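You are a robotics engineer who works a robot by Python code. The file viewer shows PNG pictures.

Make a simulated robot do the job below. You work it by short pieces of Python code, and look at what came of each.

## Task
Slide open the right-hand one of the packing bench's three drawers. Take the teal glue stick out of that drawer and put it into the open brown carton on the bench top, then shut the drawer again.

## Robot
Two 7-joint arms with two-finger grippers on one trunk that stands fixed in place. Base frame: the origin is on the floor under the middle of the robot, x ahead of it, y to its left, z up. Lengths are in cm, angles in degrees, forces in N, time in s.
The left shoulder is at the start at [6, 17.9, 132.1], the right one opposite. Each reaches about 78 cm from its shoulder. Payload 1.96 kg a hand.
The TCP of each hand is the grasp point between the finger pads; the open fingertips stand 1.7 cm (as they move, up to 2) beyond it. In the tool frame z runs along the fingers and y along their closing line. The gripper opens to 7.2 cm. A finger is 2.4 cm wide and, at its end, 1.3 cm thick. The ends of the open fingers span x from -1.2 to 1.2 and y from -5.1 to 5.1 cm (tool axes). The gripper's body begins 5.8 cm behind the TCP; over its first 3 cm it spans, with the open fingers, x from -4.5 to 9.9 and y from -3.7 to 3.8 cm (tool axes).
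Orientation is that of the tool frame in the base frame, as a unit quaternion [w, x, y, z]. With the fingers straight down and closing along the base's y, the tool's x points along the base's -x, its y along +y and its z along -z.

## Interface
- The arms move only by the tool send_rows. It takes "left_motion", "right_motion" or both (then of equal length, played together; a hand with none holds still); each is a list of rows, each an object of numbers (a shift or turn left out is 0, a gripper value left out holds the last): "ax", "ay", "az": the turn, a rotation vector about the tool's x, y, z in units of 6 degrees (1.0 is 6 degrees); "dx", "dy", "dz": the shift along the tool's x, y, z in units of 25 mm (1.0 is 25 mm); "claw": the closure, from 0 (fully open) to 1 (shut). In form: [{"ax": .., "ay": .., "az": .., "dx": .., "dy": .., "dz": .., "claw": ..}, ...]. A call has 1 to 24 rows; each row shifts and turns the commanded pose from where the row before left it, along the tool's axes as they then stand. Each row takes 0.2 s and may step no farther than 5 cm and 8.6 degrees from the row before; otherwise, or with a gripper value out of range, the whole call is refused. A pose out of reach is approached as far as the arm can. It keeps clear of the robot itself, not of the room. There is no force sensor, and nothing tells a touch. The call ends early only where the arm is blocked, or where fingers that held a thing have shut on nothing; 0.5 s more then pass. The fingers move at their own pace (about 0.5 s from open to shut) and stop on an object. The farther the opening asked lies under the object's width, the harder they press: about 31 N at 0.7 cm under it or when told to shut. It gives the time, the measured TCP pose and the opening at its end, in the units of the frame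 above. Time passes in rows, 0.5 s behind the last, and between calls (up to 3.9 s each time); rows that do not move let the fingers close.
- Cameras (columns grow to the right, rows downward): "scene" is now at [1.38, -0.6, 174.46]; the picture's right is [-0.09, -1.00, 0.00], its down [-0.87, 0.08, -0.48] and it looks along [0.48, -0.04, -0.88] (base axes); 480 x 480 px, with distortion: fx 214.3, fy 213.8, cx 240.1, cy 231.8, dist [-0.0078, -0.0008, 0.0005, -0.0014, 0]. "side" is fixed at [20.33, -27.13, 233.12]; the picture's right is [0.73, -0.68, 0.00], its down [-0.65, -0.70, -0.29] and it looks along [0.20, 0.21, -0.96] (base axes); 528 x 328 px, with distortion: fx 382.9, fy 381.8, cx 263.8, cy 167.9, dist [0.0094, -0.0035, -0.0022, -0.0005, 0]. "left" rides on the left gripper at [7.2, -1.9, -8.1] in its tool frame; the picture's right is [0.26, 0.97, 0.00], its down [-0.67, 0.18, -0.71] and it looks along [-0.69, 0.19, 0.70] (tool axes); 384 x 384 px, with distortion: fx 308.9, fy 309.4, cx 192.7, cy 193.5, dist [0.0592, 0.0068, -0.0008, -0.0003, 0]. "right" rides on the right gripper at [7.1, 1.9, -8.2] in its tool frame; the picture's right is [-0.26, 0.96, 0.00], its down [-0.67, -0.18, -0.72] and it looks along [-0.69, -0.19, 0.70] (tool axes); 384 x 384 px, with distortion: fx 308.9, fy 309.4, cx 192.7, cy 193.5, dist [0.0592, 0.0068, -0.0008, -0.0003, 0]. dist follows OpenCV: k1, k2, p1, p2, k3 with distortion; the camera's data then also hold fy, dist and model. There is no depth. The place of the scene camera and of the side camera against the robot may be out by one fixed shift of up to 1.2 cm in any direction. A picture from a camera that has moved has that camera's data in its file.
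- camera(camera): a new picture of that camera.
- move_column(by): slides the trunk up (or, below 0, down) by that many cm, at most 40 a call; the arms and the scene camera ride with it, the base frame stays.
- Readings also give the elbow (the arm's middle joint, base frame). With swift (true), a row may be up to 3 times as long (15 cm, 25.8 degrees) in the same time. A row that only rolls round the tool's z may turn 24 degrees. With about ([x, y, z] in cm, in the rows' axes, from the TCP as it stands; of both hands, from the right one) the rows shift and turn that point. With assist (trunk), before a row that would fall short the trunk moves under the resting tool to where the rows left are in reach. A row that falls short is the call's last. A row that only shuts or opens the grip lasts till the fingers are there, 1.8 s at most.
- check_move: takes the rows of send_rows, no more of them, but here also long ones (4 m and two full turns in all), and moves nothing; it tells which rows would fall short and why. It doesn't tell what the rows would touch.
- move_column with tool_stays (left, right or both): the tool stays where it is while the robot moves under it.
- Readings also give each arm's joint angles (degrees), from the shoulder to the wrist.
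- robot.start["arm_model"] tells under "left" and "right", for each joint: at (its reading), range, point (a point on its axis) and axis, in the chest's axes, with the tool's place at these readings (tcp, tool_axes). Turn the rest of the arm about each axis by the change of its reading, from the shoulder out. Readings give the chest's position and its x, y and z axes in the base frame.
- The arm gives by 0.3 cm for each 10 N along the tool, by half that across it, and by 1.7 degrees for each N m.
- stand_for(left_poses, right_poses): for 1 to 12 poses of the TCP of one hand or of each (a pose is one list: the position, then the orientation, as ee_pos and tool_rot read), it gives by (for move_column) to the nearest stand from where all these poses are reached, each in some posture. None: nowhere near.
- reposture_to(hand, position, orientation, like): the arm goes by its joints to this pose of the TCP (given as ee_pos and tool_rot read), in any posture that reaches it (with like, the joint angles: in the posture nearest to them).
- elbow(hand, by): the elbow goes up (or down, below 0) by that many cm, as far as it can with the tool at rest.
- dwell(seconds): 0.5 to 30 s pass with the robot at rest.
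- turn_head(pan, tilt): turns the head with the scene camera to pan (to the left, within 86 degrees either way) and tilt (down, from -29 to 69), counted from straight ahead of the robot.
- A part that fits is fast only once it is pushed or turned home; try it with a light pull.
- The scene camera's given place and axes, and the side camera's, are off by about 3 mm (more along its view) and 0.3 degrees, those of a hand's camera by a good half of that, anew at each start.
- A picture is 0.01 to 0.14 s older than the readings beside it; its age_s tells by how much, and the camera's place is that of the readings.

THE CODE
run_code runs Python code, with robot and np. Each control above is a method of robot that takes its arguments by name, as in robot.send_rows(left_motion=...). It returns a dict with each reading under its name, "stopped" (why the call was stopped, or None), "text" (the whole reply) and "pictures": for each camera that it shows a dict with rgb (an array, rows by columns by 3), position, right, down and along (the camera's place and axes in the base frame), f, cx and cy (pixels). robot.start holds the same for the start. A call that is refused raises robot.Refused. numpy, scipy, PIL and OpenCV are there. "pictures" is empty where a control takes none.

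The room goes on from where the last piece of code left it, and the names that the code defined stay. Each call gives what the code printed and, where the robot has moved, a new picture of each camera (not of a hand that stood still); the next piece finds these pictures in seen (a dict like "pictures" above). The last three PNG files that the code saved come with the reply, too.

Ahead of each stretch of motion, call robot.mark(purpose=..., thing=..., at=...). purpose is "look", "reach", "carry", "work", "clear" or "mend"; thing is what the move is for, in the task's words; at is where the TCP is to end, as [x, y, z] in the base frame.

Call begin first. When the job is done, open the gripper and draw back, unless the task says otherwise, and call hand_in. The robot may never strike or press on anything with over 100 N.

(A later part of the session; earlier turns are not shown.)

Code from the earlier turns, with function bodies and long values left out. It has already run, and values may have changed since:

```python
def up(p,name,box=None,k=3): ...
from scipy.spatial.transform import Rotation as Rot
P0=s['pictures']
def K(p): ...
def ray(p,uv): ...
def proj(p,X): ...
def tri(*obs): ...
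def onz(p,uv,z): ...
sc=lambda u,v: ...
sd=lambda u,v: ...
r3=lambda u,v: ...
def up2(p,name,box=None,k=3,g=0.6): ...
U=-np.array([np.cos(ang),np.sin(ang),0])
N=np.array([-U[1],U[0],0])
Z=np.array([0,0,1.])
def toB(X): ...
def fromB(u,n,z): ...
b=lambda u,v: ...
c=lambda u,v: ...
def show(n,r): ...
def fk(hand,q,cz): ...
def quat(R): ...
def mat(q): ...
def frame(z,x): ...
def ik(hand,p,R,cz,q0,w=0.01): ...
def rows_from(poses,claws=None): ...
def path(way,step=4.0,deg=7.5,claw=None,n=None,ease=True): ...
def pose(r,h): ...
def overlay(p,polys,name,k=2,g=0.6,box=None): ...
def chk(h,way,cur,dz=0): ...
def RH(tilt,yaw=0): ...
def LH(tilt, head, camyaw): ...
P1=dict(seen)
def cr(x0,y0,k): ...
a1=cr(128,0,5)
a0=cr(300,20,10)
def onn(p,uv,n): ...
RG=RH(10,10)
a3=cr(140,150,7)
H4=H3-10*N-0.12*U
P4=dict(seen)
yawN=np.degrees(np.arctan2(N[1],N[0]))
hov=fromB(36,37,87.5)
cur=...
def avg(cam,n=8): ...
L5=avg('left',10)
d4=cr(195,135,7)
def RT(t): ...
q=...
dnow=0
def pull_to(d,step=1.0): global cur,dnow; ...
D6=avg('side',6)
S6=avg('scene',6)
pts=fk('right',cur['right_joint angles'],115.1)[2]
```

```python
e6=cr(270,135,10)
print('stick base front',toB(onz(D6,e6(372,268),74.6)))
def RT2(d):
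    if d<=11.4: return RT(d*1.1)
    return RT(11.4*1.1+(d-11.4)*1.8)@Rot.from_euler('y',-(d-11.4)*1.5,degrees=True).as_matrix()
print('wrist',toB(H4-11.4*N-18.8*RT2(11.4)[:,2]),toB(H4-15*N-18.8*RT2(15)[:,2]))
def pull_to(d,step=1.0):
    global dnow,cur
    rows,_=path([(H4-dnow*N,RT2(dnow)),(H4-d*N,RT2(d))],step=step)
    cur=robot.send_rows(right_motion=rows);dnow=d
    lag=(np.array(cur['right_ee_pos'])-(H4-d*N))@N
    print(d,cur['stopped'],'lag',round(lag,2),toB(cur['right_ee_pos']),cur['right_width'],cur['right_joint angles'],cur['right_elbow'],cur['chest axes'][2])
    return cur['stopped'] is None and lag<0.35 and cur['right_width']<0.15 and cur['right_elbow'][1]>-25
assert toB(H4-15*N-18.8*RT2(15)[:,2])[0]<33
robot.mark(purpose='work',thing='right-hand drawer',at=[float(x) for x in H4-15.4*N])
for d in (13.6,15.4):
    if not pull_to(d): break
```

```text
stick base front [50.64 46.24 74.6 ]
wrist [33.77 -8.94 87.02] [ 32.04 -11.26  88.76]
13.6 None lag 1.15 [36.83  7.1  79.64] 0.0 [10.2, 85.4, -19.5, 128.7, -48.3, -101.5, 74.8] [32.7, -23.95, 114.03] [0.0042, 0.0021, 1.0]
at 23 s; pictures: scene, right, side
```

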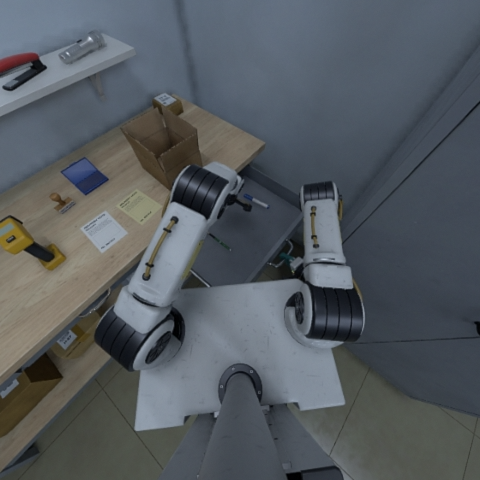

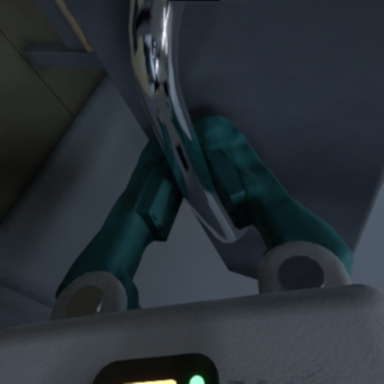

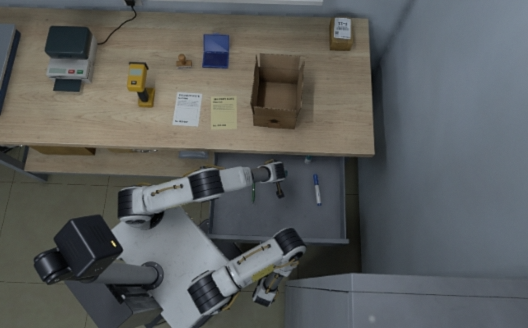

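```python
RO=RT2(13.6); HO=H4-13.6*N
robot.mark(purpose='work',thing='right-hand drawer',at=[float(x) for x in HO+1.0*N])
cur=robot.send_rows(right_motion=rows_from([(HO,RO),(HO+0.5*N,RO)]));HO=HO+0.5*N
print(toB(cur['right_ee_pos']),toB(HO),cur['chest axes'][2],cur['right_elbow'])
if toB(cur['right_ee_pos'])[1]<7.35:
    cur=robot.send_rows(right_motion=rows_from([(HO,RO),(HO+0.55*N,RO)]));HO=HO+0.55*N
    print(toB(cur['right_ee_pos']),toB(HO),cur['chest axes'][2],cur['right_elbow'])
D7=avg('side',8);L7=avg('left',8)
up2(D7,'b.png',(270,135,360,215),10,0.5)
up2(L7,'a.png',None,3,0.4)
overlay(D7,[[fromB(60,-3.5,z),fromB(46,-3.5,z),fromB(46,-15,z)] for z in (87,100,114)],'c.png',9,0.55,(230,215,350,328))
print(cur['text'])
```

```text
[36.83  7.1  79.64] [36.98  6.45 79.87] [0.0031, 0.0009, 1.0] [32.41, -23.72, 114.22]
[36.83  7.1  79.64] [36.98  7.   79.87] [0.0016, 0.0, 1.0] [32.48, -23.78, 114.42]
clock: 23.9
left_ee_pos: [51.43, 1.22, 87.64]
left_tool_rot: [0.121, -0.383, 0.914, 0.053]
left_width: 7.2
left_joint angles: [-36.9, 56.0, -15.1, 86.1, -3.9, 34.9, 77.2]
left_elbow: [25.92, 4.16, 127.71]
right_ee_pos: [31.27, -20.71, 79.64]
right_tool_rot: [0.277, 0.384, 0.755, 0.453]
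right_width: 0.0
right_joint angles: [10.0, 84.8, -18.9, 128.9, -47.5, -100.6, 74.8]
right_elbow: [32.48, -23.78, 114.42]
right joints allow a turn about the tool's z of: [110.0, -260.0]
trunk travel left (down, up): [-69.6, 29.4]
chest position: [0.16, 0.02, 115.13]
chest axes: [[1.0, -0.0005, -0.0016], [0.0005, 1.0, 0.0], [0.0016, 0.0, 1.0]]
head pan, tilt: [-5.3, 61.2]
at 24 s; pictures: scene, side, b.png, a.png, c.png
```

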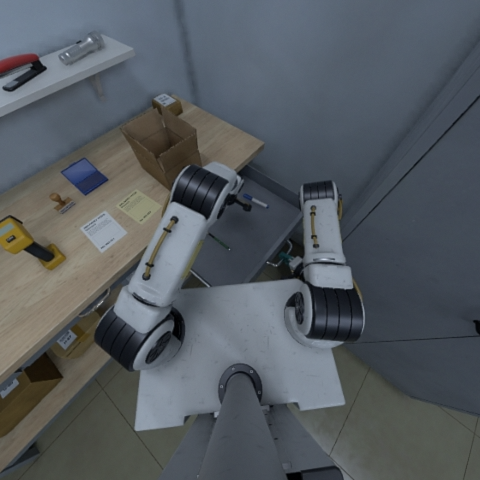

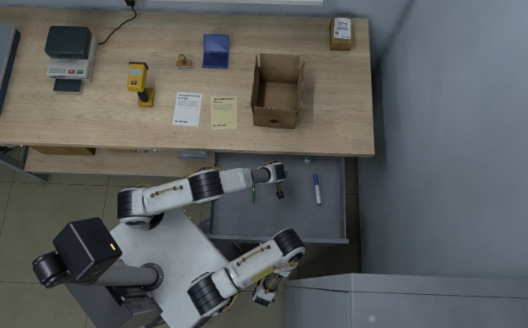

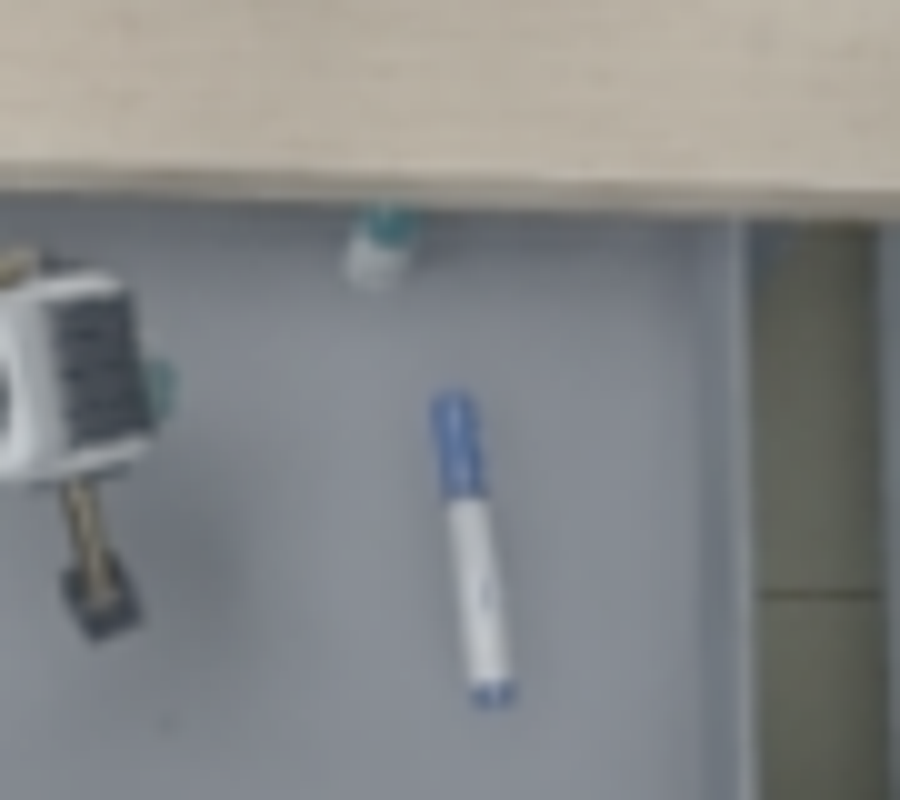

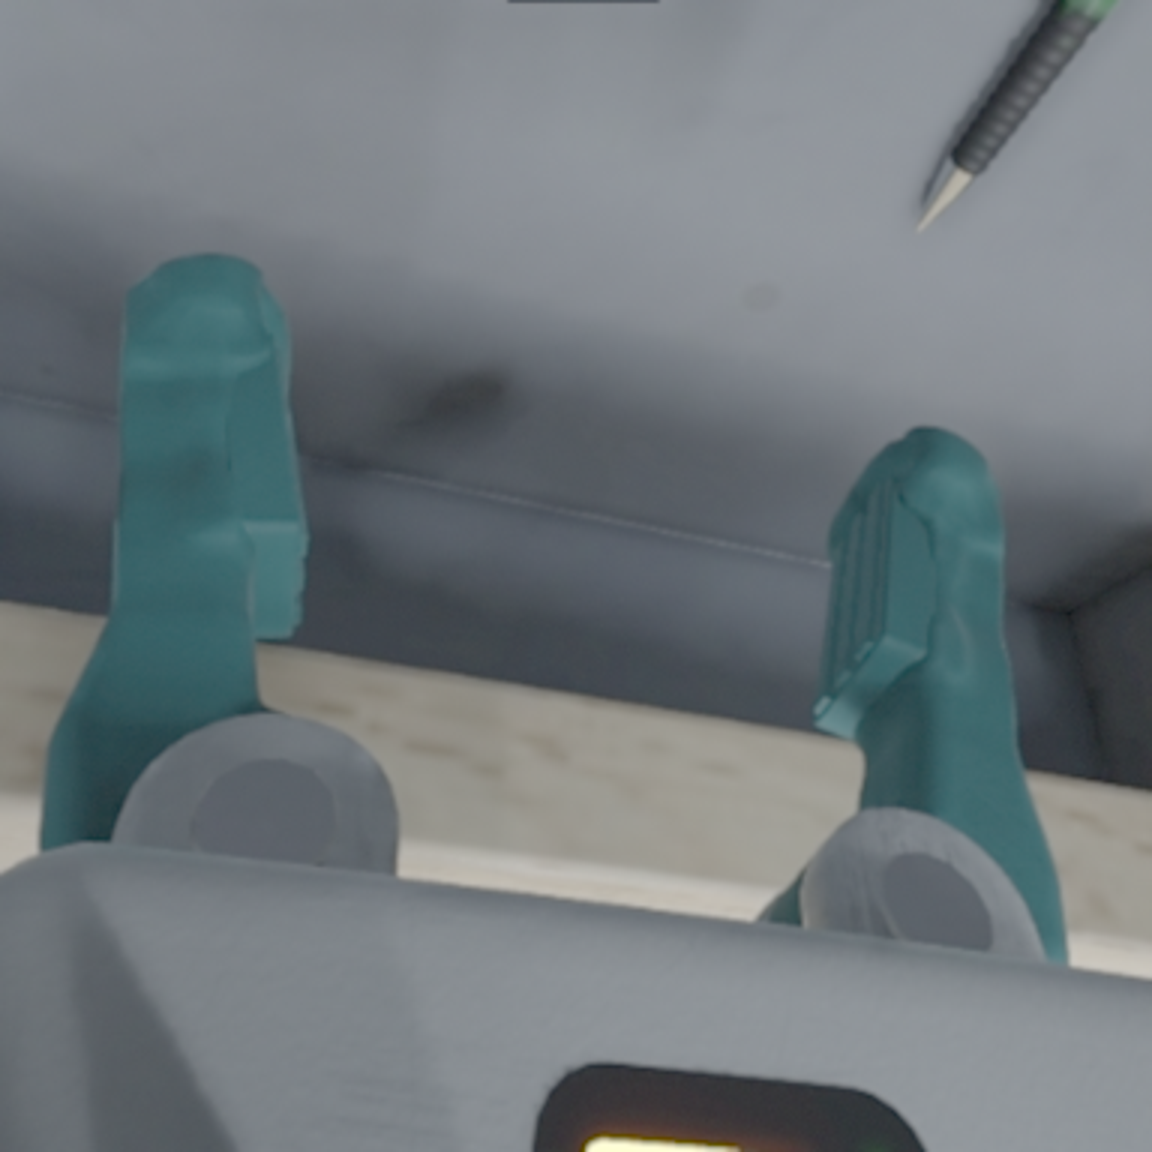

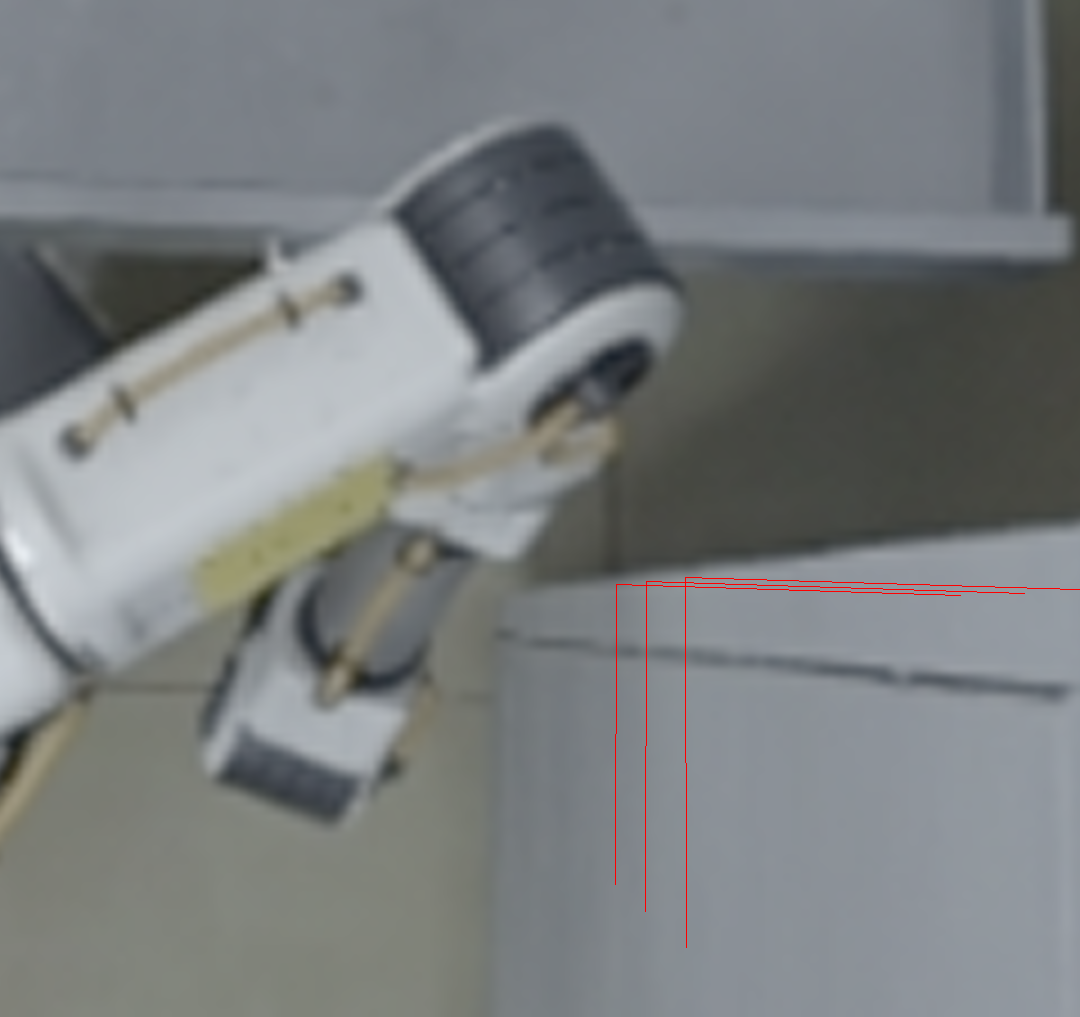

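```python
def line2d(p,uv):
    o,d=ray(p,uv);return np.array([o@N,o[2]]),np.array([d@N,d[2]])
def meet(*obs):
    A=np.zeros((2,2));b=np.zeros(2);R=[]
    for p,uv in obs:
        o,d=line2d(p,uv);d=d/np.linalg.norm(d);M=np.eye(2)-np.outer(d,d);A+=M;b+=M@o;R.append((o,M))
    X=np.linalg.solve(A,b);return X.round(2),[round(float(np.linalg.norm(M@(X-o))),2) for o,M in R]
print('low edge',meet((L5,r3(10,601)),(P1['right'],a1(1215,790)),(P1['right'],a1(1162,1080))))
print('top edge',meet((L5,r3(10,790)),(P0['right'],r3(1148,280)),(D7,e6(380,172))))
print('low edge',meet((L5,r3(10,601)),(P0['right'],a0(700,630)),(D7,e6(300,201))))
print('stick base front',toB(onz(D7,e6(372,293),74.6)), 'pen tip',toB(onz(L5,r3(712,516),75.0)),toB(onz(L7,r3(918,232),75.0)))
for zf in (74.2,74.6,75): print(zf,toB(onz(L5,r3(620,535),zf))-toB(onz(L7,r3(761,296),zf)),toB(onz(L5,r3(560,655),zf))[1]-toB(onz(L7,r3(560,511),zf))[1])
def box(x,y,z,n=4): return np.array([[a,b,c] for a in np.linspace(*x,n) for b in np.linspace(*y,n) for c in np.linspace(*z,n)])
def grip_pts(w):
    parts={'body':box((-2.5,2.5),(-3.8,3.8),(-9,-5.8)),'box':box((-4.7,-2.5),(-2.5,2.5),(-11.5,-7)),
      'cyl':np.array([[3.6*np.cos(a),3.6*np.sin(a),z] for a in np.arange(0,6.28,.4) for z in np.linspace(-19,-9,8)]),
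      'cam':np.array([[x,y,z] for x,z in [(6,-9),(8.1,-6.8),(8.1,-11.2),(10.3,-9),(4.5,-10.5)] for y in (-3.8,-2,-0.3)])}
    f=[]
    for t in np.linspace(0,1,7):
        for sg in (1,-1):
            for x in (-1.2,1.2): f.append([x,sg*(3.5*(1-t)+(w/2+1.5)*t),-5.3*(1-t)+2*t])
    parts['fing']=np.array(f);return parts
def dbox(P,lo,hi):
    d=np.maximum(np.array(lo)-P,P-np.array(hi));return np.where(d.max(1)>0,np.linalg.norm(np.maximum(d,0),axis=1),d.max(1))
MB=np.stack([U,N,Z])
OBS={'slab':((-100,46.2,85.6),(76,110,89.3)),'floor':((9,10,70),(66,60,74.6)),'marker':((53,27,74),(56,41.5,76.5)),'back':((9,55.3,74),(66,57,85)),'front':((8,10.5,74),(67,13,85.6))}
ca=np.radians(-3.3);CR=np.array([[np.cos(ca),np.sin(ca),0],[-np.sin(ca),np.cos(ca),0],[0,0,1]]);C0=np.array([27.3,56.2,0])
CW={'cL':((-0.6,0,89),(0.4,20.6,109)),'cR':((16.3,0,89),(17.6,20.6,109)),'cF':((0,-0.6,89),(16.7,0.4,108.6)),'cB':((0,20.1,89),(16.7,21,109)),'cfloor':((0,0,89),(16.7,20.6,89.8))}
def clear(p,R,w,extra=None,k=3):
    out=[];parts=grip_pts(w)
    if extra is not None: parts.update(extra)
    for nm,pts in parts.items():
        P=(p+pts@R.T)@MB.T
        for o,(lo,hi) in OBS.items(): out.append((round(float(dbox(P,lo,hi).min()),1),nm,o))
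        Pc=(P-C0)@CR.T
        for o,(lo,hi) in CW.items(): out.append((round(float(dbox(Pc,lo,hi).min()),1),nm,o))
    return sorted(out)[:k]
SH=np.array([5.95,17.85,115.15])
for th in (55,60,65,70):
  for psi in (30,35,40):
    R=LH(th,yawN-psi,yawN-psi);p=fromB(50.6,46.2,81.3)
    print(th,psi,np.linalg.norm(p-18.8*R[:,2]-SH).round(1),clear(p,R,5.2))
```

```text
low edge (array([44.9 , 86.19]), [0.0, 0.11, 0.11])
top edge (array([45.52, 89.35]), [0.02, 0.06, 0.04])
low edge (array([45.35, 86.02]), [0.02, 0.05, 0.04])
stick base front [50.63 45.09 74.6 ] pen tip [27.55 53.52 75.  ] [27.33 40.89 75.  ]
74.2 [ 0.27 12.6   0.  ] 12.170000000000009
74.6 [ 0.27 12.33  0.  ] 11.920000000000002
75 [ 0.27 12.08  0.  ] 11.670000000000002
55 30 58.3 [(1.0, 'body', 'slab'), (1.1, 'fing', 'slab'), (2.5, 'cam', 'slab')]
55 35 57.5 [(0.5, 'body', 'slab'), (1.0, 'fing', 'slab'), (2.3, 'cam', 'slab')]
55 40 56.9 [(0.1, 'body', 'slab'), (0.6, 'fing', 'slab'), (2.2, 'cam', 'slab')]
60 30 58.3 [(1.4, 'body', 'slab'), (1.4, 'fing', 'slab'), (2.4, 'cam', 'slab')]
60 35 57.5 [(0.9, 'body', 'slab'), (1.3, 'fing', 'slab'), (2.4, 'cam', 'slab')]
60 40 56.8 [(0.4, 'body', 'slab'), (1.0, 'fing', 'slab'), (2.1, 'cam', 'slab')]
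65 30 58.4 [(1.7, 'body', 'slab'), (1.8, 'fing', 'slab'), (2.3, 'cam', 'slab')]
65 35 57.6 [(1.3, 'body', 'slab'), (1.6, 'fing', 'slab'), (2.2, 'cam', 'slab')]
65 40 56.8 [(0.8, 'body', 'slab'), (1.4, 'fing', 'slab'), (2.2, 'cam', 'slab')]
70 30 58.7 [(2.1, 'body', 'slab'), (2.1, 'fing', 'slab'), (2.3, 'cam', 'slab')]
70 35 57.8 [(1.6, 'body', 'slab'), (1.9, 'fing', 'slab'), (2.1, 'cam', 'slab')]
70 40 57.1 [(1.1, 'body', 'slab'), (1.8, 'fing', 'slab'), (2.0, 'cam', 'slab')]
at 24 s; pictures: none, as the robot has not moved
```

```python
OBS['slab']=((-100,45.35,86.0),(76,110,89.4))
def box(x,y,z,n=9): 
    g=np.meshgrid(np.linspace(*x,n),np.linspace(*y,n),np.linspace(*z,n));return np.stack([a.ravel() for a in g],1)
cR=np.array([[0.26,0.97,0],[-0.67,0.18,-0.71],[-0.69,0.19,0.70]])
campts=np.array([7.2,-1.9,-8.1])+box((-1.3,1.3),(-1.3,1.3),(-2.3,0.1),6)@cR
print(campts.min(0),campts.max(0))
stalk=np.array([np.array([3.3,0,-11.5])*(1-t)+np.array([8.3,-2.2,-9.5])*t+[0,dy,dz] for t in np.linspace(0,1,8) for dy in(-.6,.6) for dz in (-.6,.6)])
_g=grip_pts
def grip_pts2(w,_g=_g):
    p=_g(w);p['cam']=np.r_[campts,stalk];return p
import functools
_c=functools.lru_cache(None)(grip_pts2)
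grip_pts=lambda w:dict(_c(w))
for mode in (0,180):
  res=[]
  for th in (55,60,65,70,75):
    for psi in (32,35,38):
      for z in (79.5,80,80.5,81,81.5):
        R=LH(th,yawN-psi,yawN-psi+mode);p=fromB(50.45,45.95,z)
        d=np.linalg.norm(p-18.8*R[:,2]-SH)
        if d<58.05:
            c_=clear(p,R,5.2);res.append((c_[0][0],th,psi,z,round(d,1),c_))
  for x in sorted(res,reverse=True)[:8]: print(mode,x)
```

```text
[  5.922  -3.832 -10.633] [ 9.996 -0.386 -7.107]
0 (1.4, 75, 38, 81, np.float64(57.7), [(1.4, 'cam', 'slab'), (1.5, 'body', 'slab'), (2.7, 'fing', 'slab')])
0 (1.4, 75, 35, 81.5, np.float64(58.0), [(1.4, 'body', 'slab'), (2.0, 'cam', 'slab'), (2.3, 'fing', 'slab')])
0 (1.2, 75, 38, 80.5, np.float64(58.0), [(1.2, 'cam', 'slab'), (1.9, 'body', 'slab'), (3.1, 'fing', 'slab')])
0 (1.2, 70, 35, 81, np.float64(57.8), [(1.2, 'body', 'slab'), (1.5, 'cam', 'slab'), (2.4, 'fing', 'slab')])
0 (1.1, 75, 38, 81.5, np.float64(57.5), [(1.1, 'body', 'slab'), (1.8, 'cam', 'slab'), (2.2, 'fing', 'slab')])
0 (1.1, 70, 35, 80.5, np.float64(58.0), [(1.1, 'cam', 'slab'), (1.5, 'body', 'slab'), (2.8, 'fing', 'slab')])
0 (1.0, 70, 38, 81, np.float64(57.3), [(1.0, 'body', 'slab'), (1.3, 'cam', 'slab'), (2.2, 'fing', 'slab')])
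0 (1.0, 70, 35, 81.5, np.float64(57.5), [(1.0, 'body', 'slab'), (1.9, 'cam', 'slab'), (1.9, 'fing', 'slab')])
180 (1.0, 65, 32, 81, np.float64(58.0), [(1.0, 'body', 'slab'), (1.1, 'cam', 'floor'), (1.8, 'box', 'slab')])
180 (0.9, 65, 32, 81.5, np.float64(57.8), [(0.9, 'body', 'slab'), (1.6, 'cam', 'floor'), (1.7, 'fing', 'slab')])
180 (0.9, 60, 35, 80, np.float64(57.8), [(0.9, 'body', 'slab'), (1.0, 'box', 'slab'), (1.1, 'cam', 'floor')])
180 (0.8, 60, 38, 80, np.float64(57.4), [(0.8, 'body', 'slab'), (0.8, 'box', 'slab'), (1.1, 'cam', 'floor')])
180 (0.7, 65, 35, 81.5, np.float64(57.3), [(0.7, 'body', 'slab'), (1.5, 'box', 'slab'), (1.5, 'fing', 'slab')])
180 (0.7, 65, 35, 81, np.float64(57.5), [(0.7, 'body', 'slab'), (1.1, 'cam', 'floor'), (1.5, 'box', 'slab')])
180 (0.6, 65, 38, 80.5, np.float64(57.3), [(0.6, 'cam', 'floor'), (0.9, 'body', 'slab'), (1.3, 'box', 'slab')])
180 (0.6, 65, 35, 80.5, np.float64(57.7), [(0.6, 'cam', 'floor'), (1.0, 'body', 'slab'), (1.5, 'box', 'slab')])
at 24 s; pictures: none, as the robot has not moved
```

```python
PSI=35;TH=70
RK=LH(TH,yawN-PSI,yawN-PSI);G=fromB(50.45,45.95,81.0)
hd=np.array([np.cos(np.radians(yawN-PSI)),np.sin(np.radians(yawN-PSI)),0])
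PRE=G-7*hd+1.5*Z
OBS['stick']=((49.4,45,74),(51.8,47.4,84.3))
def sim(poses,q,w=5.2,extra=None,hand='left'):
    for p_,R_ in poses:
        q,e=ik(hand,p_,R_,115.1,q);pts=fk(hand,q,115.1)[2]
        print(toB(p_).round(1).tolist(),q.round(0).tolist(),e,'el',toB(pts[3]).round(0).tolist(),clear(p_,R_,w,extra,2))
    return q
def seq(n,roll):
    w=np.ones(n);w[0]=w[-1]=.5;ts=np.r_[0,np.cumsum(w)]/w.sum()
    return [(hov+(PRE-hov)*t-2.5*N*np.sin(np.pi*t),LH(15+(TH-15)*t,yawN-PSI*t,yawN+180+roll*t)) for t in ts]
ps=seq(22,145)
rows=rows_from(ps);print(max(np.linalg.norm([x['ax'],x['ay'],x['az']])*6 for x in rows))
q=sim(ps[::2]+[(G,RK)],cur['left_joint angles'])
print(robot.check_move(left_motion=rows_from(ps+[(G,RK)]))['text'])
for cy in (25,40,55,70,90):
    R_=LH(30,8,yawN-90+cy);W=np.array([63.7,21.6,113.4]);print(cy);sim([(W+18.8*R_[:,2],R_)],q,3.5)
```

```text
8.491130042115167
[36.0, 37.0, 87.5] [-36.0, 57.0, -15.0, 85.0, -4.0, 35.0, 77.0] 0.0 el [16.0, 21.0, 127.0] [(6.7, 'fing', 'slab'), (8.3, 'box', 'slab')]
[36.8, 36.7, 87.1] [-42.0, 59.0, -20.0, 85.0, -2.0, 33.0, 90.0] 0.0 el [16.0, 19.0, 126.0] [(6.2, 'fing', 'slab'), (8.6, 'box', 'slab')]
[37.7, 36.3, 86.7] [-50.0, 62.0, -28.0, 84.0, 1.0, 31.0, 106.0] 0.0 el [17.0, 16.0, 125.0] [(5.7, 'fing', 'slab'), (9.0, 'body', 'slab')]
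[38.7, 36.0, 86.2] [-57.0, 67.0, -34.0, 83.0, 6.0, 28.0, 122.0] 0.0 el [18.0, 13.0, 123.0] [(5.4, 'fing', 'slab'), (8.0, 'fing', 'floor')]
[39.7, 35.9, 85.7] [-63.0, 72.0, -41.0, 82.0, 11.0, 26.0, 138.0] 0.0 el [18.0, 11.0, 121.0] [(5.1, 'fing', 'slab'), (7.1, 'fing', 'floor')]
[40.7, 36.0, 85.2] [-68.0, 78.0, -47.0, 81.0, 16.0, 23.0, 153.0] 0.0 el [17.0, 9.0, 118.0] [(4.9, 'fing', 'slab'), (6.4, 'fing', 'floor')]
[41.7, 36.3, 84.8] [-72.0, 85.0, -53.0, 80.0, 23.0, 21.0, 168.0] 0.0 el [17.0, 7.0, 115.0] [(4.5, 'fing', 'slab'), (5.8, 'fing', 'floor')]
[42.7, 36.8, 84.3] [-78.0, 98.0, -65.0, 78.0, 48.0, 22.0, 172.0] 0.0 el [16.0, 5.0, 110.0] [(4.2, 'fing', 'slab'), (5.2, 'fing', 'floor')]
[43.7, 37.5, 83.8] [-83.0, 122.0, -88.0, 78.0, 90.0, 33.0, 172.0] 0.59 el [12.0, 5.0, 101.0] [(3.6, 'fing', 'slab'), (4.9, 'fing', 'floor')]
[44.7, 38.4, 83.3] [-80.0, 110.0, -72.0, 80.0, 90.0, 12.0, 172.0] 1.99 el [14.0, 5.0, 105.0] [(2.8, 'fing', 'slab'), (5.1, 'fing', 'floor')]
[45.7, 39.4, 82.9] [-66.0, 95.0, -48.0, 70.0, 110.0, -19.0, 142.0] 0.0 el [18.0, 10.0, 110.0] [(2.6, 'fing', 'slab'), (5.1, 'fing', 'marker')]
[46.4, 40.2, 82.5] [-68.0, 102.0, -55.0, 67.0, 112.0, -18.0, 160.0] 0.0 el [17.0, 9.0, 108.0] [(3.2, 'fing', 'slab'), (4.8, 'fing', 'marker')]
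[50.4, 46.0, 81.0] [-43.0, 107.0, -48.0, 34.0, 117.0, -26.0, 136.0] 0.0 el [17.0, 20.0, 105.0] [(1.2, 'body', 'slab'), (1.5, 'cam', 'slab')]
left hand would fall short: row 15, 16, 17, 18, 19, 20, 21, 22, 23 (row 15: the arm would meet the robot's body; short by 0.7 cm and 8.0 degrees; another posture of the arm reaches the last pose; with assist the robot looks for a place from which the rows are in reach)
25
[36.1, 67.5, 97.1] [-14.0, 86.0, -73.0, 34.0, 80.0, 54.0, 140.0] 0.0 el [13.0, 34.0, 116.0] [(-0.4, 'box', 'cL'), (0.2, 'cyl', 'cL')]
40
[36.1, 67.5, 97.1] [-14.0, 87.0, -73.0, 34.0, 81.0, 54.0, 154.0] 0.0 el [13.0, 34.0, 116.0] [(-0.3, 'box', 'cL'), (0.1, 'cyl', 'cL')]
55
[36.1, 67.5, 97.1] [-14.0, 87.0, -74.0, 34.0, 81.0, 55.0, 170.0] 0.0 el [13.0, 34.0, 116.0] [(0.2, 'cyl', 'cL'), (0.3, 'box', 'cL')]
70
[36.1, 67.5, 97.1] [-20.0, 85.0, -74.0, 47.0, 90.0, 52.0, 172.0] 1.54 el [15.0, 31.0, 116.0] [(0.1, 'cyl', 'cL'), (1.1, 'body', 'cL')]
90
[36.1, 67.5, 97.1] [9.0, 74.0, 16.0, 34.0, 158.0, -44.0, 50.0] 0.0 el [9.0, 38.0, 119.0] [(0.1, 'cyl', 'cL'), (0.5, 'cam', 'cL')]
at 24 s; pictures: scene, side
```

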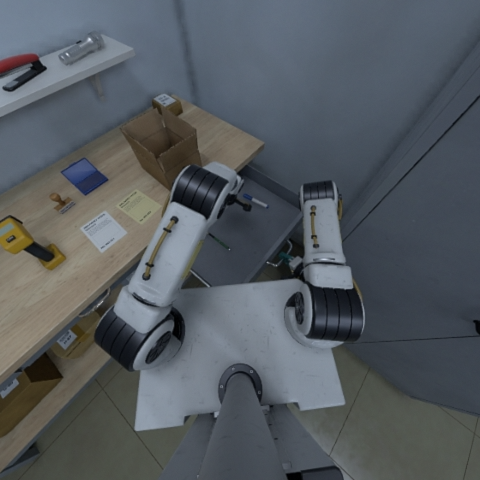

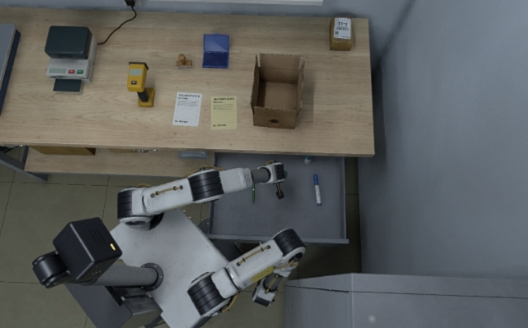

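```python
del OBS['stick']
PRE=G-8*hd+1.5*Z
ql=np.array(cur['left_joint angles'])
qp,e=ik('left',PRE,RK,115.1,[-30,85,-5,65,65,-35,110]);print(qp,e,toB(PRE))
for t in np.linspace(0,1,9):
    a,T,pts=fk('left',ql+(qp-ql)*t,115.1);P=(a+grip_pts(7.2)['fing']@T.T)@MB.T
    print(toB(a),toB(pts[3]).round(0),clear(a,T,7.2,None,2),'stick',dbox(P,(49.4,45,74),(51.8,47.4,84.3)).min().round(1))
qk=sim([(PRE,RK),(G-4*hd,RK),(G,RK)],qp)
stick_t=(np.array([fromB(50.6+1.2*np.cos(a),46.2+1.2*np.sin(a),z) for a in np.arange(0,6.28,.5) for z in (74.6,77,80,84)])-G)@RK
res=[]
for tilt in (25,30,35,40):
  for head in (-10,-3,5,15):
    for cy in (0,15,30):
      for wy in (19,20,20.7,21.5):
        R_=LH(tilt,head,head+cy);W=np.array([0,wy,113.4]);W[0]=SH[0]+np.sqrt(58.1**2-np.sum((W-SH)[1:]**2));p=W+18.8*R_[:,2]
        c_=[x for x in clear(p,R_,4,{'stick':stick_t},6) if x[2]!='cfloor'][:3]
        res.append((tilt,-c_[0][0],head,cy,wy,toB(p).tolist(),round(float((p+stick_t@R_.T)[:,2].min()),1),c_))
for tilt in (25,30,35,40):
    for x in sorted([x for x in res if x[0]==tilt])[:2]: print(x)
```

```text
[-33.3  82.8   1.3  70.   55.8 -53.  155.4] 0.0 [45.86 39.4  82.5 ]
[35.77 36.83 87.72] [ 16.  21. 128.] [(6.8, 'fing', 'slab'), (8.6, 'box', 'slab')] stick 10.9
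[39.66 35.15 85.66] [ 16.  21. 126.] [(7.6, 'fing', 'slab'), (7.8, 'fing', 'floor')] stick 8.7
[43.15 34.   84.33] [ 17.  21. 125.] [(5.8, 'fing', 'floor'), (7.8, 'fing', 'slab')] stick 7.6
[46.03 33.53 83.59] [ 17.  22. 123.] [(4.5, 'fing', 'floor'), (7.4, 'fing', 'slab')] stick 6.9
[48.12 33.79 83.24] [ 18.  22. 121.] [(4.0, 'fing', 'floor'), (5.1, 'fing', 'marker')] stick 5.9
[49.23 34.7  83.09] [ 18.  22. 120.] [(3.7, 'fing', 'marker'), (4.1, 'fing', 'floor')] stick 4.7
[49.25 36.11 82.98] [ 18.  22. 118.] [(3.0, 'fing', 'marker'), (4.1, 'fing', 'slab')] stick 3.5
[48.1  37.78 82.78] [ 18.  22. 117.] [(3.1, 'fing', 'slab'), (3.6, 'fing', 'marker')] stick 3.3
[45.82 39.39 82.45] [ 18.  22. 115.] [(3.3, 'fing', 'slab'), (4.7, 'fing', 'marker')] stick 6.5
[45.9, 39.4, 82.5] [-33.0, 83.0, 1.0, 70.0, 56.0, -53.0, 155.0] 0.0 el [18.0, 22.0, 115.0] [(3.5, 'fing', 'slab'), (5.1, 'fing', 'marker')]
[48.2, 42.7, 81.0] [-30.0, 91.0, 1.0, 54.0, 58.0, -47.0, 149.0] 0.0 el [18.0, 24.0, 111.0] [(2.8, 'fing', 'marker'), (3.6, 'fing', 'slab')]
[50.4, 46.0, 81.0] [-27.0, 100.0, 3.0, 34.0, 62.0, -41.0, 136.0] 0.0 el [17.0, 25.0, 107.0] [(1.2, 'body', 'slab'), (1.5, 'cam', 'slab')]
(25, -0.9, 5, 30, 20.7, [36.34, 65.59, 96.36], 91.1, [(0.9, 'box', 'cF'), (0.9, 'cyl', 'cL'), (1.2, 'cyl', 'cF')])
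(25, -0.9, 15, 30, 20, [35.73, 65.92, 96.36], 91.1, [(0.9, 'cyl', 'cF'), (1.1, 'box', 'cF'), (1.1, 'cyl', 'cL')])
(30, -1.1, -3, 0, 20.7, [38.22, 65.77, 97.12], 91.3, [(1.1, 'box', 'cF'), (1.2, 'box', 'cL'), (1.2, 'cyl', 'cL')])
(30, -1.1, 5, 15, 20.7, [37.29, 66.69, 97.12], 91.3, [(1.1, 'cyl', 'cL'), (1.2, 'box', 'cF'), (1.4, 'cyl', 'cF')])
(35, -1.3, 15, 0, 20, [37.17, 68.36, 98.0], 91.9, [(1.3, 'cyl', 'cF'), (1.5, 'cyl', 'cL'), (1.7, 'box', 'cL')])
(35, -1.3, 15, 15, 20, [37.17, 68.36, 98.0], 92.0, [(1.3, 'cyl', 'cF'), (1.5, 'cyl', 'cL'), (1.9, 'box', 'cF')])
(40, -1.5, 15, 0, 20, [37.83, 69.48, 99.0], 92.7, [(1.5, 'cyl', 'cF'), (1.6, 'cyl', 'cL'), (2.1, 'box', 'cL')])
(40, -1.5, 15, 15, 20, [37.83, 69.48, 99.0], 92.8, [(1.5, 'cyl', 'cF'), (1.6, 'cyl', 'cL'), (2.5, 'fing', 'cR')])
at 24 s; pictures: none, as the robot has not moved
```

```python
robot.mark(purpose='reach',thing='teal glue stick',at=[float(x) for x in PRE])
cur=robot.reposture_to(hand='left',position=[float(x) for x in PRE],orientation=[float(x) for x in quat(RK)],like=[float(x) for x in qp]);print(cur['stopped'],cur['text'],toB(cur['left_ee_pos']))
D8=avg('side',6);L8=avg('left',6);S8=avg('scene',6)
up2(D8,'b.png',(250,135,350,215),12,0.5)
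up2(L8,'a.png',None,3,0.5)
up2(S8,'c.png',(180,150,280,250),11,0.5)
```

```text
None clock: 25.9
left_ee_pos: [60.37, -3.93, 82.57]
left_tool_rot: [-0.052, 0.817, 0.075, 0.57]
left_width: 7.2
left_joint angles: [-33.6, 81.6, 0.7, 71.4, 55.7, -52.8, 156.0]
left_elbow: [28.31, 2.69, 115.42]
right_ee_pos: [31.27, -20.71, 79.64]
right_tool_rot: [0.277, 0.385, 0.755, 0.453]
right_width: 0.0
right_joint angles: [9.9, 84.4, -19.1, 129.5, -47.6, -100.7, 74.8]
right_elbow: [32.72, -23.62, 114.27]
trunk travel left (down, up): [-69.6, 29.4]
chest position: [0.26, 0.09, 114.97]
chest axes: [[1.0, 0.0, -0.0019], [0.0, 1.0, -0.0001], [0.0019, 0.0001, 1.0]]
head pan, tilt: [-5.3, 61.2] [45.86 39.46 82.57]
at 26 s; pictures: scene, left, side, b.png, a.png, c.png
```

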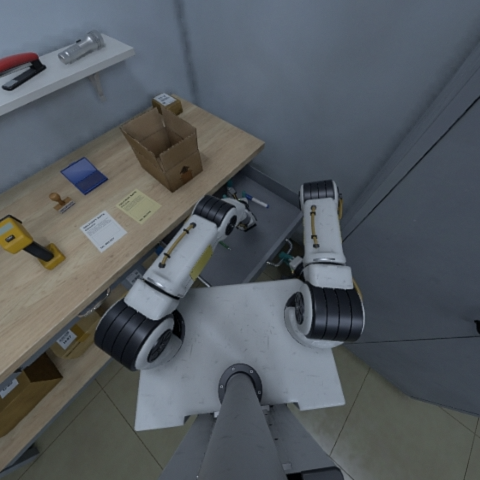

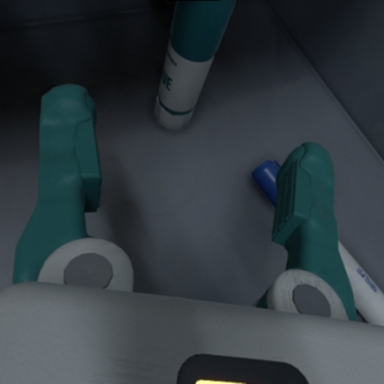

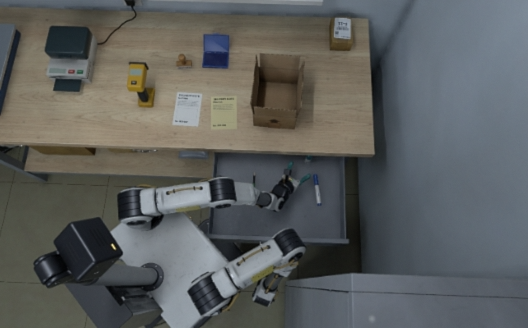

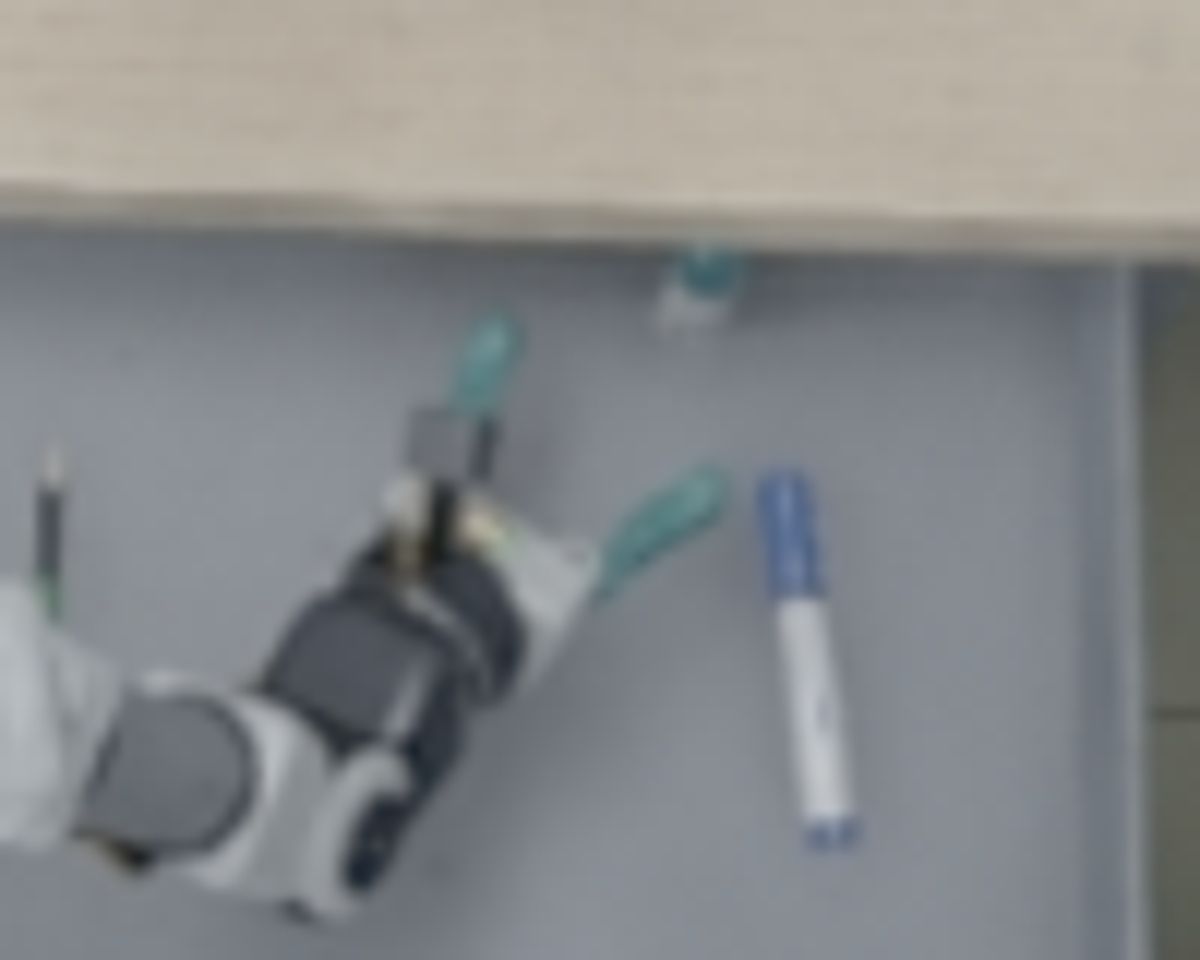

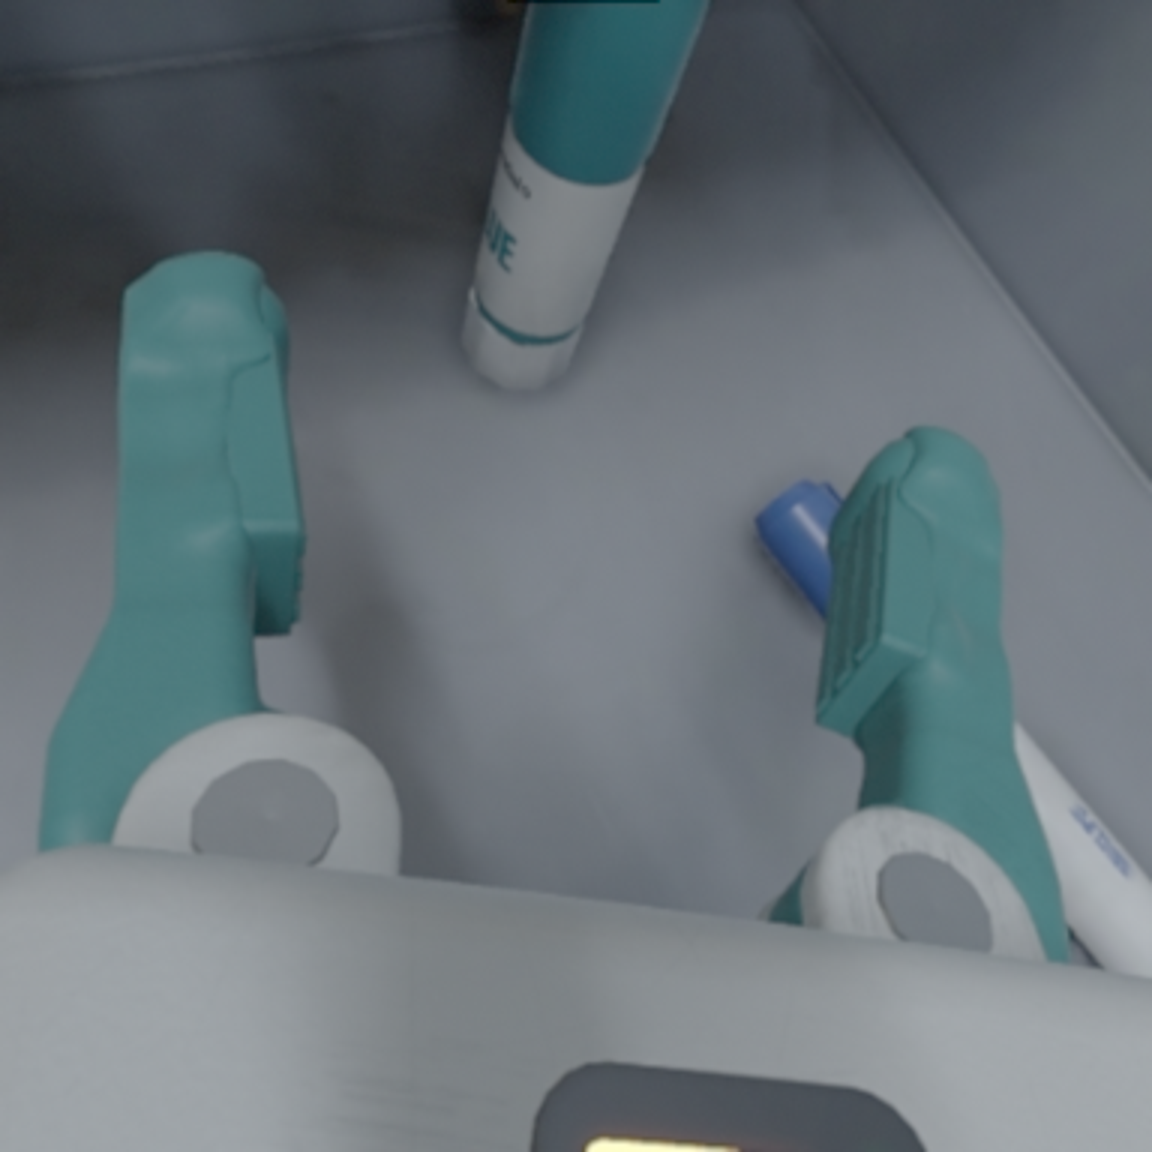

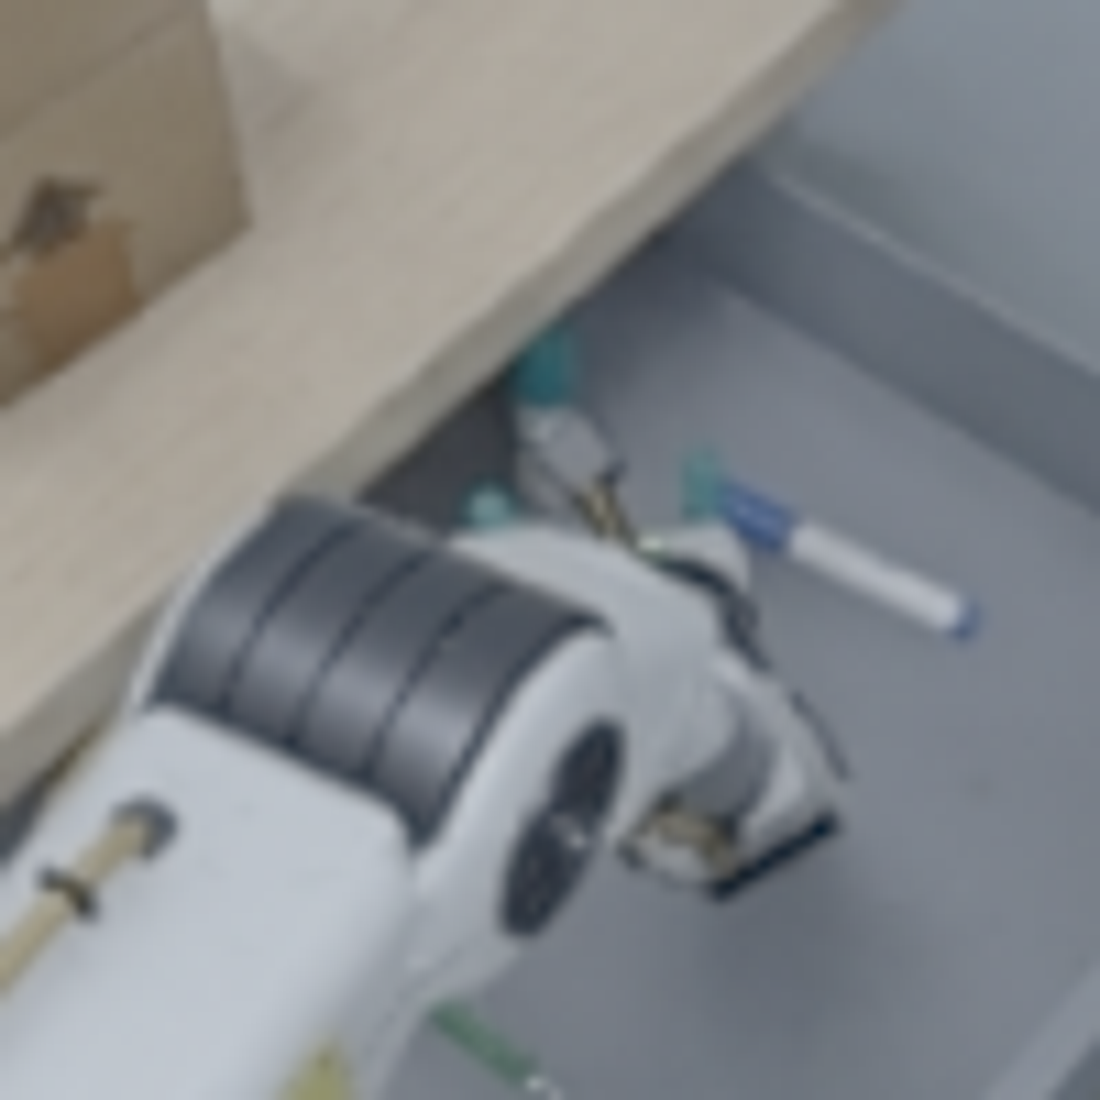

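```python
L5s=dict(L5);L5s['position']=L5['position']-12.5*N-0.1*U
def az(p,uv):
    o,d=ray(p,uv);return (MB@o)[:2],np.arctan2(d@N,d@U)
o,_=az(L8,(0,0))
al=np.mean([az(L8,r3(*uv))[1] for uv in [(505,135),(477,280)]]);ar=np.mean([az(L8,r3(*uv))[1] for uv in [(641,175),(587,315)]])
o5,_=az(L5s,(0,0));a5=az(L5s,r3(46,455))[1]
am=(al+ar)/2
t=np.linalg.solve(np.array([[np.cos(am),-np.cos(a5)],[np.sin(am),-np.sin(a5)]]),o5-o)
print('two view',o+t[0]*np.array([np.cos(am),np.sin(am)]),np.degrees([am,a5]))
for zf in (74.3,74.6,75):
    bf=toB(onz(L8,r3(517,391),zf));dist=np.linalg.norm(bf[:2]-o)/(1-np.sin((al-ar)/2))
    print(zf,o+dist*np.array([np.cos(am),np.sin(am)]),'r',dist*np.sin((al-ar)/2),'back',toB(onz(L8,r3(200,65),zf)),toB(onz(L7,r3(560,511),zf)),'right',toB(onz(L8,r3(1000,290),zf)),'marker',toB(onz(L8,r3(790,497),zf+1.3)),toB(onz(D8,cr(250,135,12)(785,470),zf+1.3)))
for uv in [(590,184),(615,2)]:
    oo,d=ray(L8,r3(*uv));h=np.linalg.norm(np.array([50.5,46.0])-o)-1.2;print('z',oo[2]+d[2]*h/np.linalg.norm(d[:2]))
p,R=pose(cur,'left');print((proj(D8,[p+R@[0,4.3,1.7],p+R@[0,-4.3,1.7]])+.5-[250,135])*12)
overlay(S8,[[fromB(50.5,46,z)] for z in (80,82,84,86)],'c.png',11,0.5,(200,165,260,225))
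```

```text
two view [50.77203327 47.0390046 ] [48.01883391 67.6593985 ]
74.3 [50.81033682 47.08157314] r 1.2595878933230324 back [47.23 56.65 74.3 ] [32.44 56.22 74.3 ] right [65.05 44.02 74.3 ] marker [54.05 40.66 75.6 ] [54.02 40.44 75.6 ]
74.6 [50.64938235 46.90269688] r 1.2382741090319547 back [47.12 56.31 74.6 ] [32.52 55.78 74.6 ] right [64.66 43.89 74.6 ] marker [53.81 40.59 75.9 ] [53.99 40.36 75.9 ]
75 [50.43655808 46.66617527] r 1.2100916632552159 back [46.99 55.86 75.  ] [32.62 55.19 75.  ] right [64.12 43.73 75.  ] marker [53.51 40.48 76.3 ] [53.94 40.25 76.3 ]
z 81.35532662843008
z 84.16007661216265
[[700.68101355 477.04173354]
 [496.29846862 333.868767  ]]
at 26 s; pictures: c.png
```

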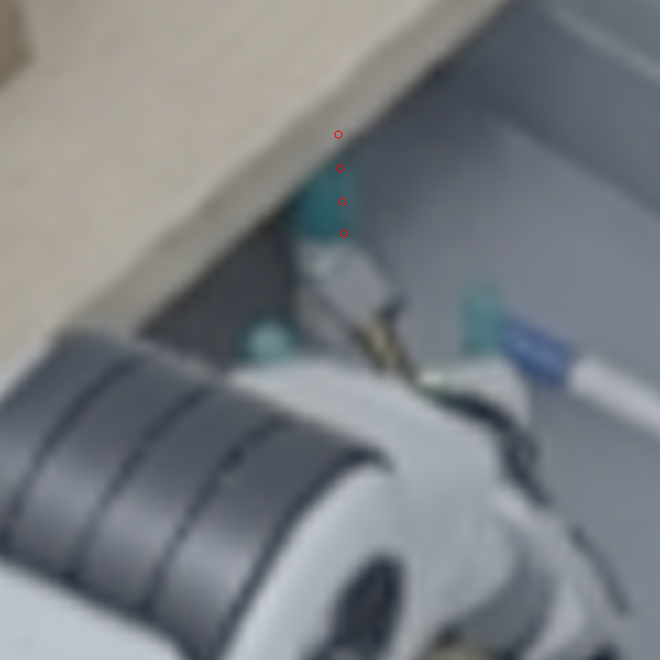

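```python
res=[]
for th in (70,73,76,80,84):
    for psi in (35,37,39,41,43,45):
      for z in (80,80.5,81,81.5,82,82.5):
        R=LH(th,yawN-psi,yawN-psi);p=fromB(50.55,46.7,z)
        d=np.linalg.norm(p-18.8*R[:,2]-SH)
        if d<58.15:
            c_=clear(p,R,5.0);res.append((th,-c_[0][0],psi,z,round(float(d),1),c_))
for th in (70,73,76,80,84):
    for x in sorted([x for x in res if x[0]==th])[:3]: print(x)
```

```text
(70, -0.7, 35, 81, 58.1, [(0.7, 'body', 'slab'), (1.1, 'cam', 'slab'), (2.1, 'fing', 'slab')])
(70, -0.6, 37, 80.5, 58.0, [(0.6, 'cam', 'slab'), (1.1, 'body', 'slab'), (2.6, 'fing', 'slab')])
(70, -0.6, 37, 81, 57.7, [(0.6, 'body', 'slab'), (1.1, 'cam', 'slab'), (2.1, 'fing', 'slab')])
(73, -0.9, 37, 81, 58.0, [(0.9, 'body', 'slab'), (1.0, 'cam', 'slab'), (2.3, 'fing', 'slab')])
(73, -0.9, 39, 81, 57.7, [(0.9, 'body', 'slab'), (0.9, 'cam', 'slab'), (2.3, 'fing', 'slab')])
(73, -0.8, 41, 81, 57.4, [(0.8, 'body', 'slab'), (0.8, 'cam', 'slab'), (2.3, 'fing', 'slab')])
(76, -0.9, 39, 81, 58.0, [(0.9, 'cam', 'slab'), (1.2, 'body', 'slab'), (2.6, 'fing', 'slab')])
(76, -0.8, 37, 81.5, 58.0, [(0.8, 'body', 'slab'), (1.4, 'cam', 'slab'), (2.1, 'fing', 'slab')])
(76, -0.8, 41, 81, 57.7, [(0.8, 'cam', 'slab'), (1.1, 'body', 'slab'), (2.6, 'fing', 'slab')])
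(80, -1.0, 41, 81.5, 57.9, [(1.0, 'body', 'slab'), (1.1, 'cam', 'slab'), (2.4, 'fing', 'slab')])
(80, -1.0, 43, 81.5, 57.6, [(1.0, 'body', 'slab'), (1.0, 'cam', 'slab'), (2.4, 'fing', 'slab')])
(80, -0.9, 45, 81.5, 57.4, [(0.9, 'body', 'slab'), (0.9, 'cam', 'slab'), (2.4, 'fing', 'slab')])
(84, -0.9, 43, 82, 57.9, [(0.9, 'body', 'slab'), (1.3, 'cam', 'slab'), (2.3, 'fing', 'slab')])
(84, -0.9, 45, 82, 57.7, [(0.9, 'body', 'slab'), (1.2, 'cam', 'slab'), (2.3, 'fing', 'slab')])
(84, -0.8, 45, 81.5, 57.9, [(0.8, 'cam', 'slab'), (1.4, 'body', 'slab'), (2.8, 'fing', 'slab')])
at 26 s; pictures: none, as the robot has not moved
```

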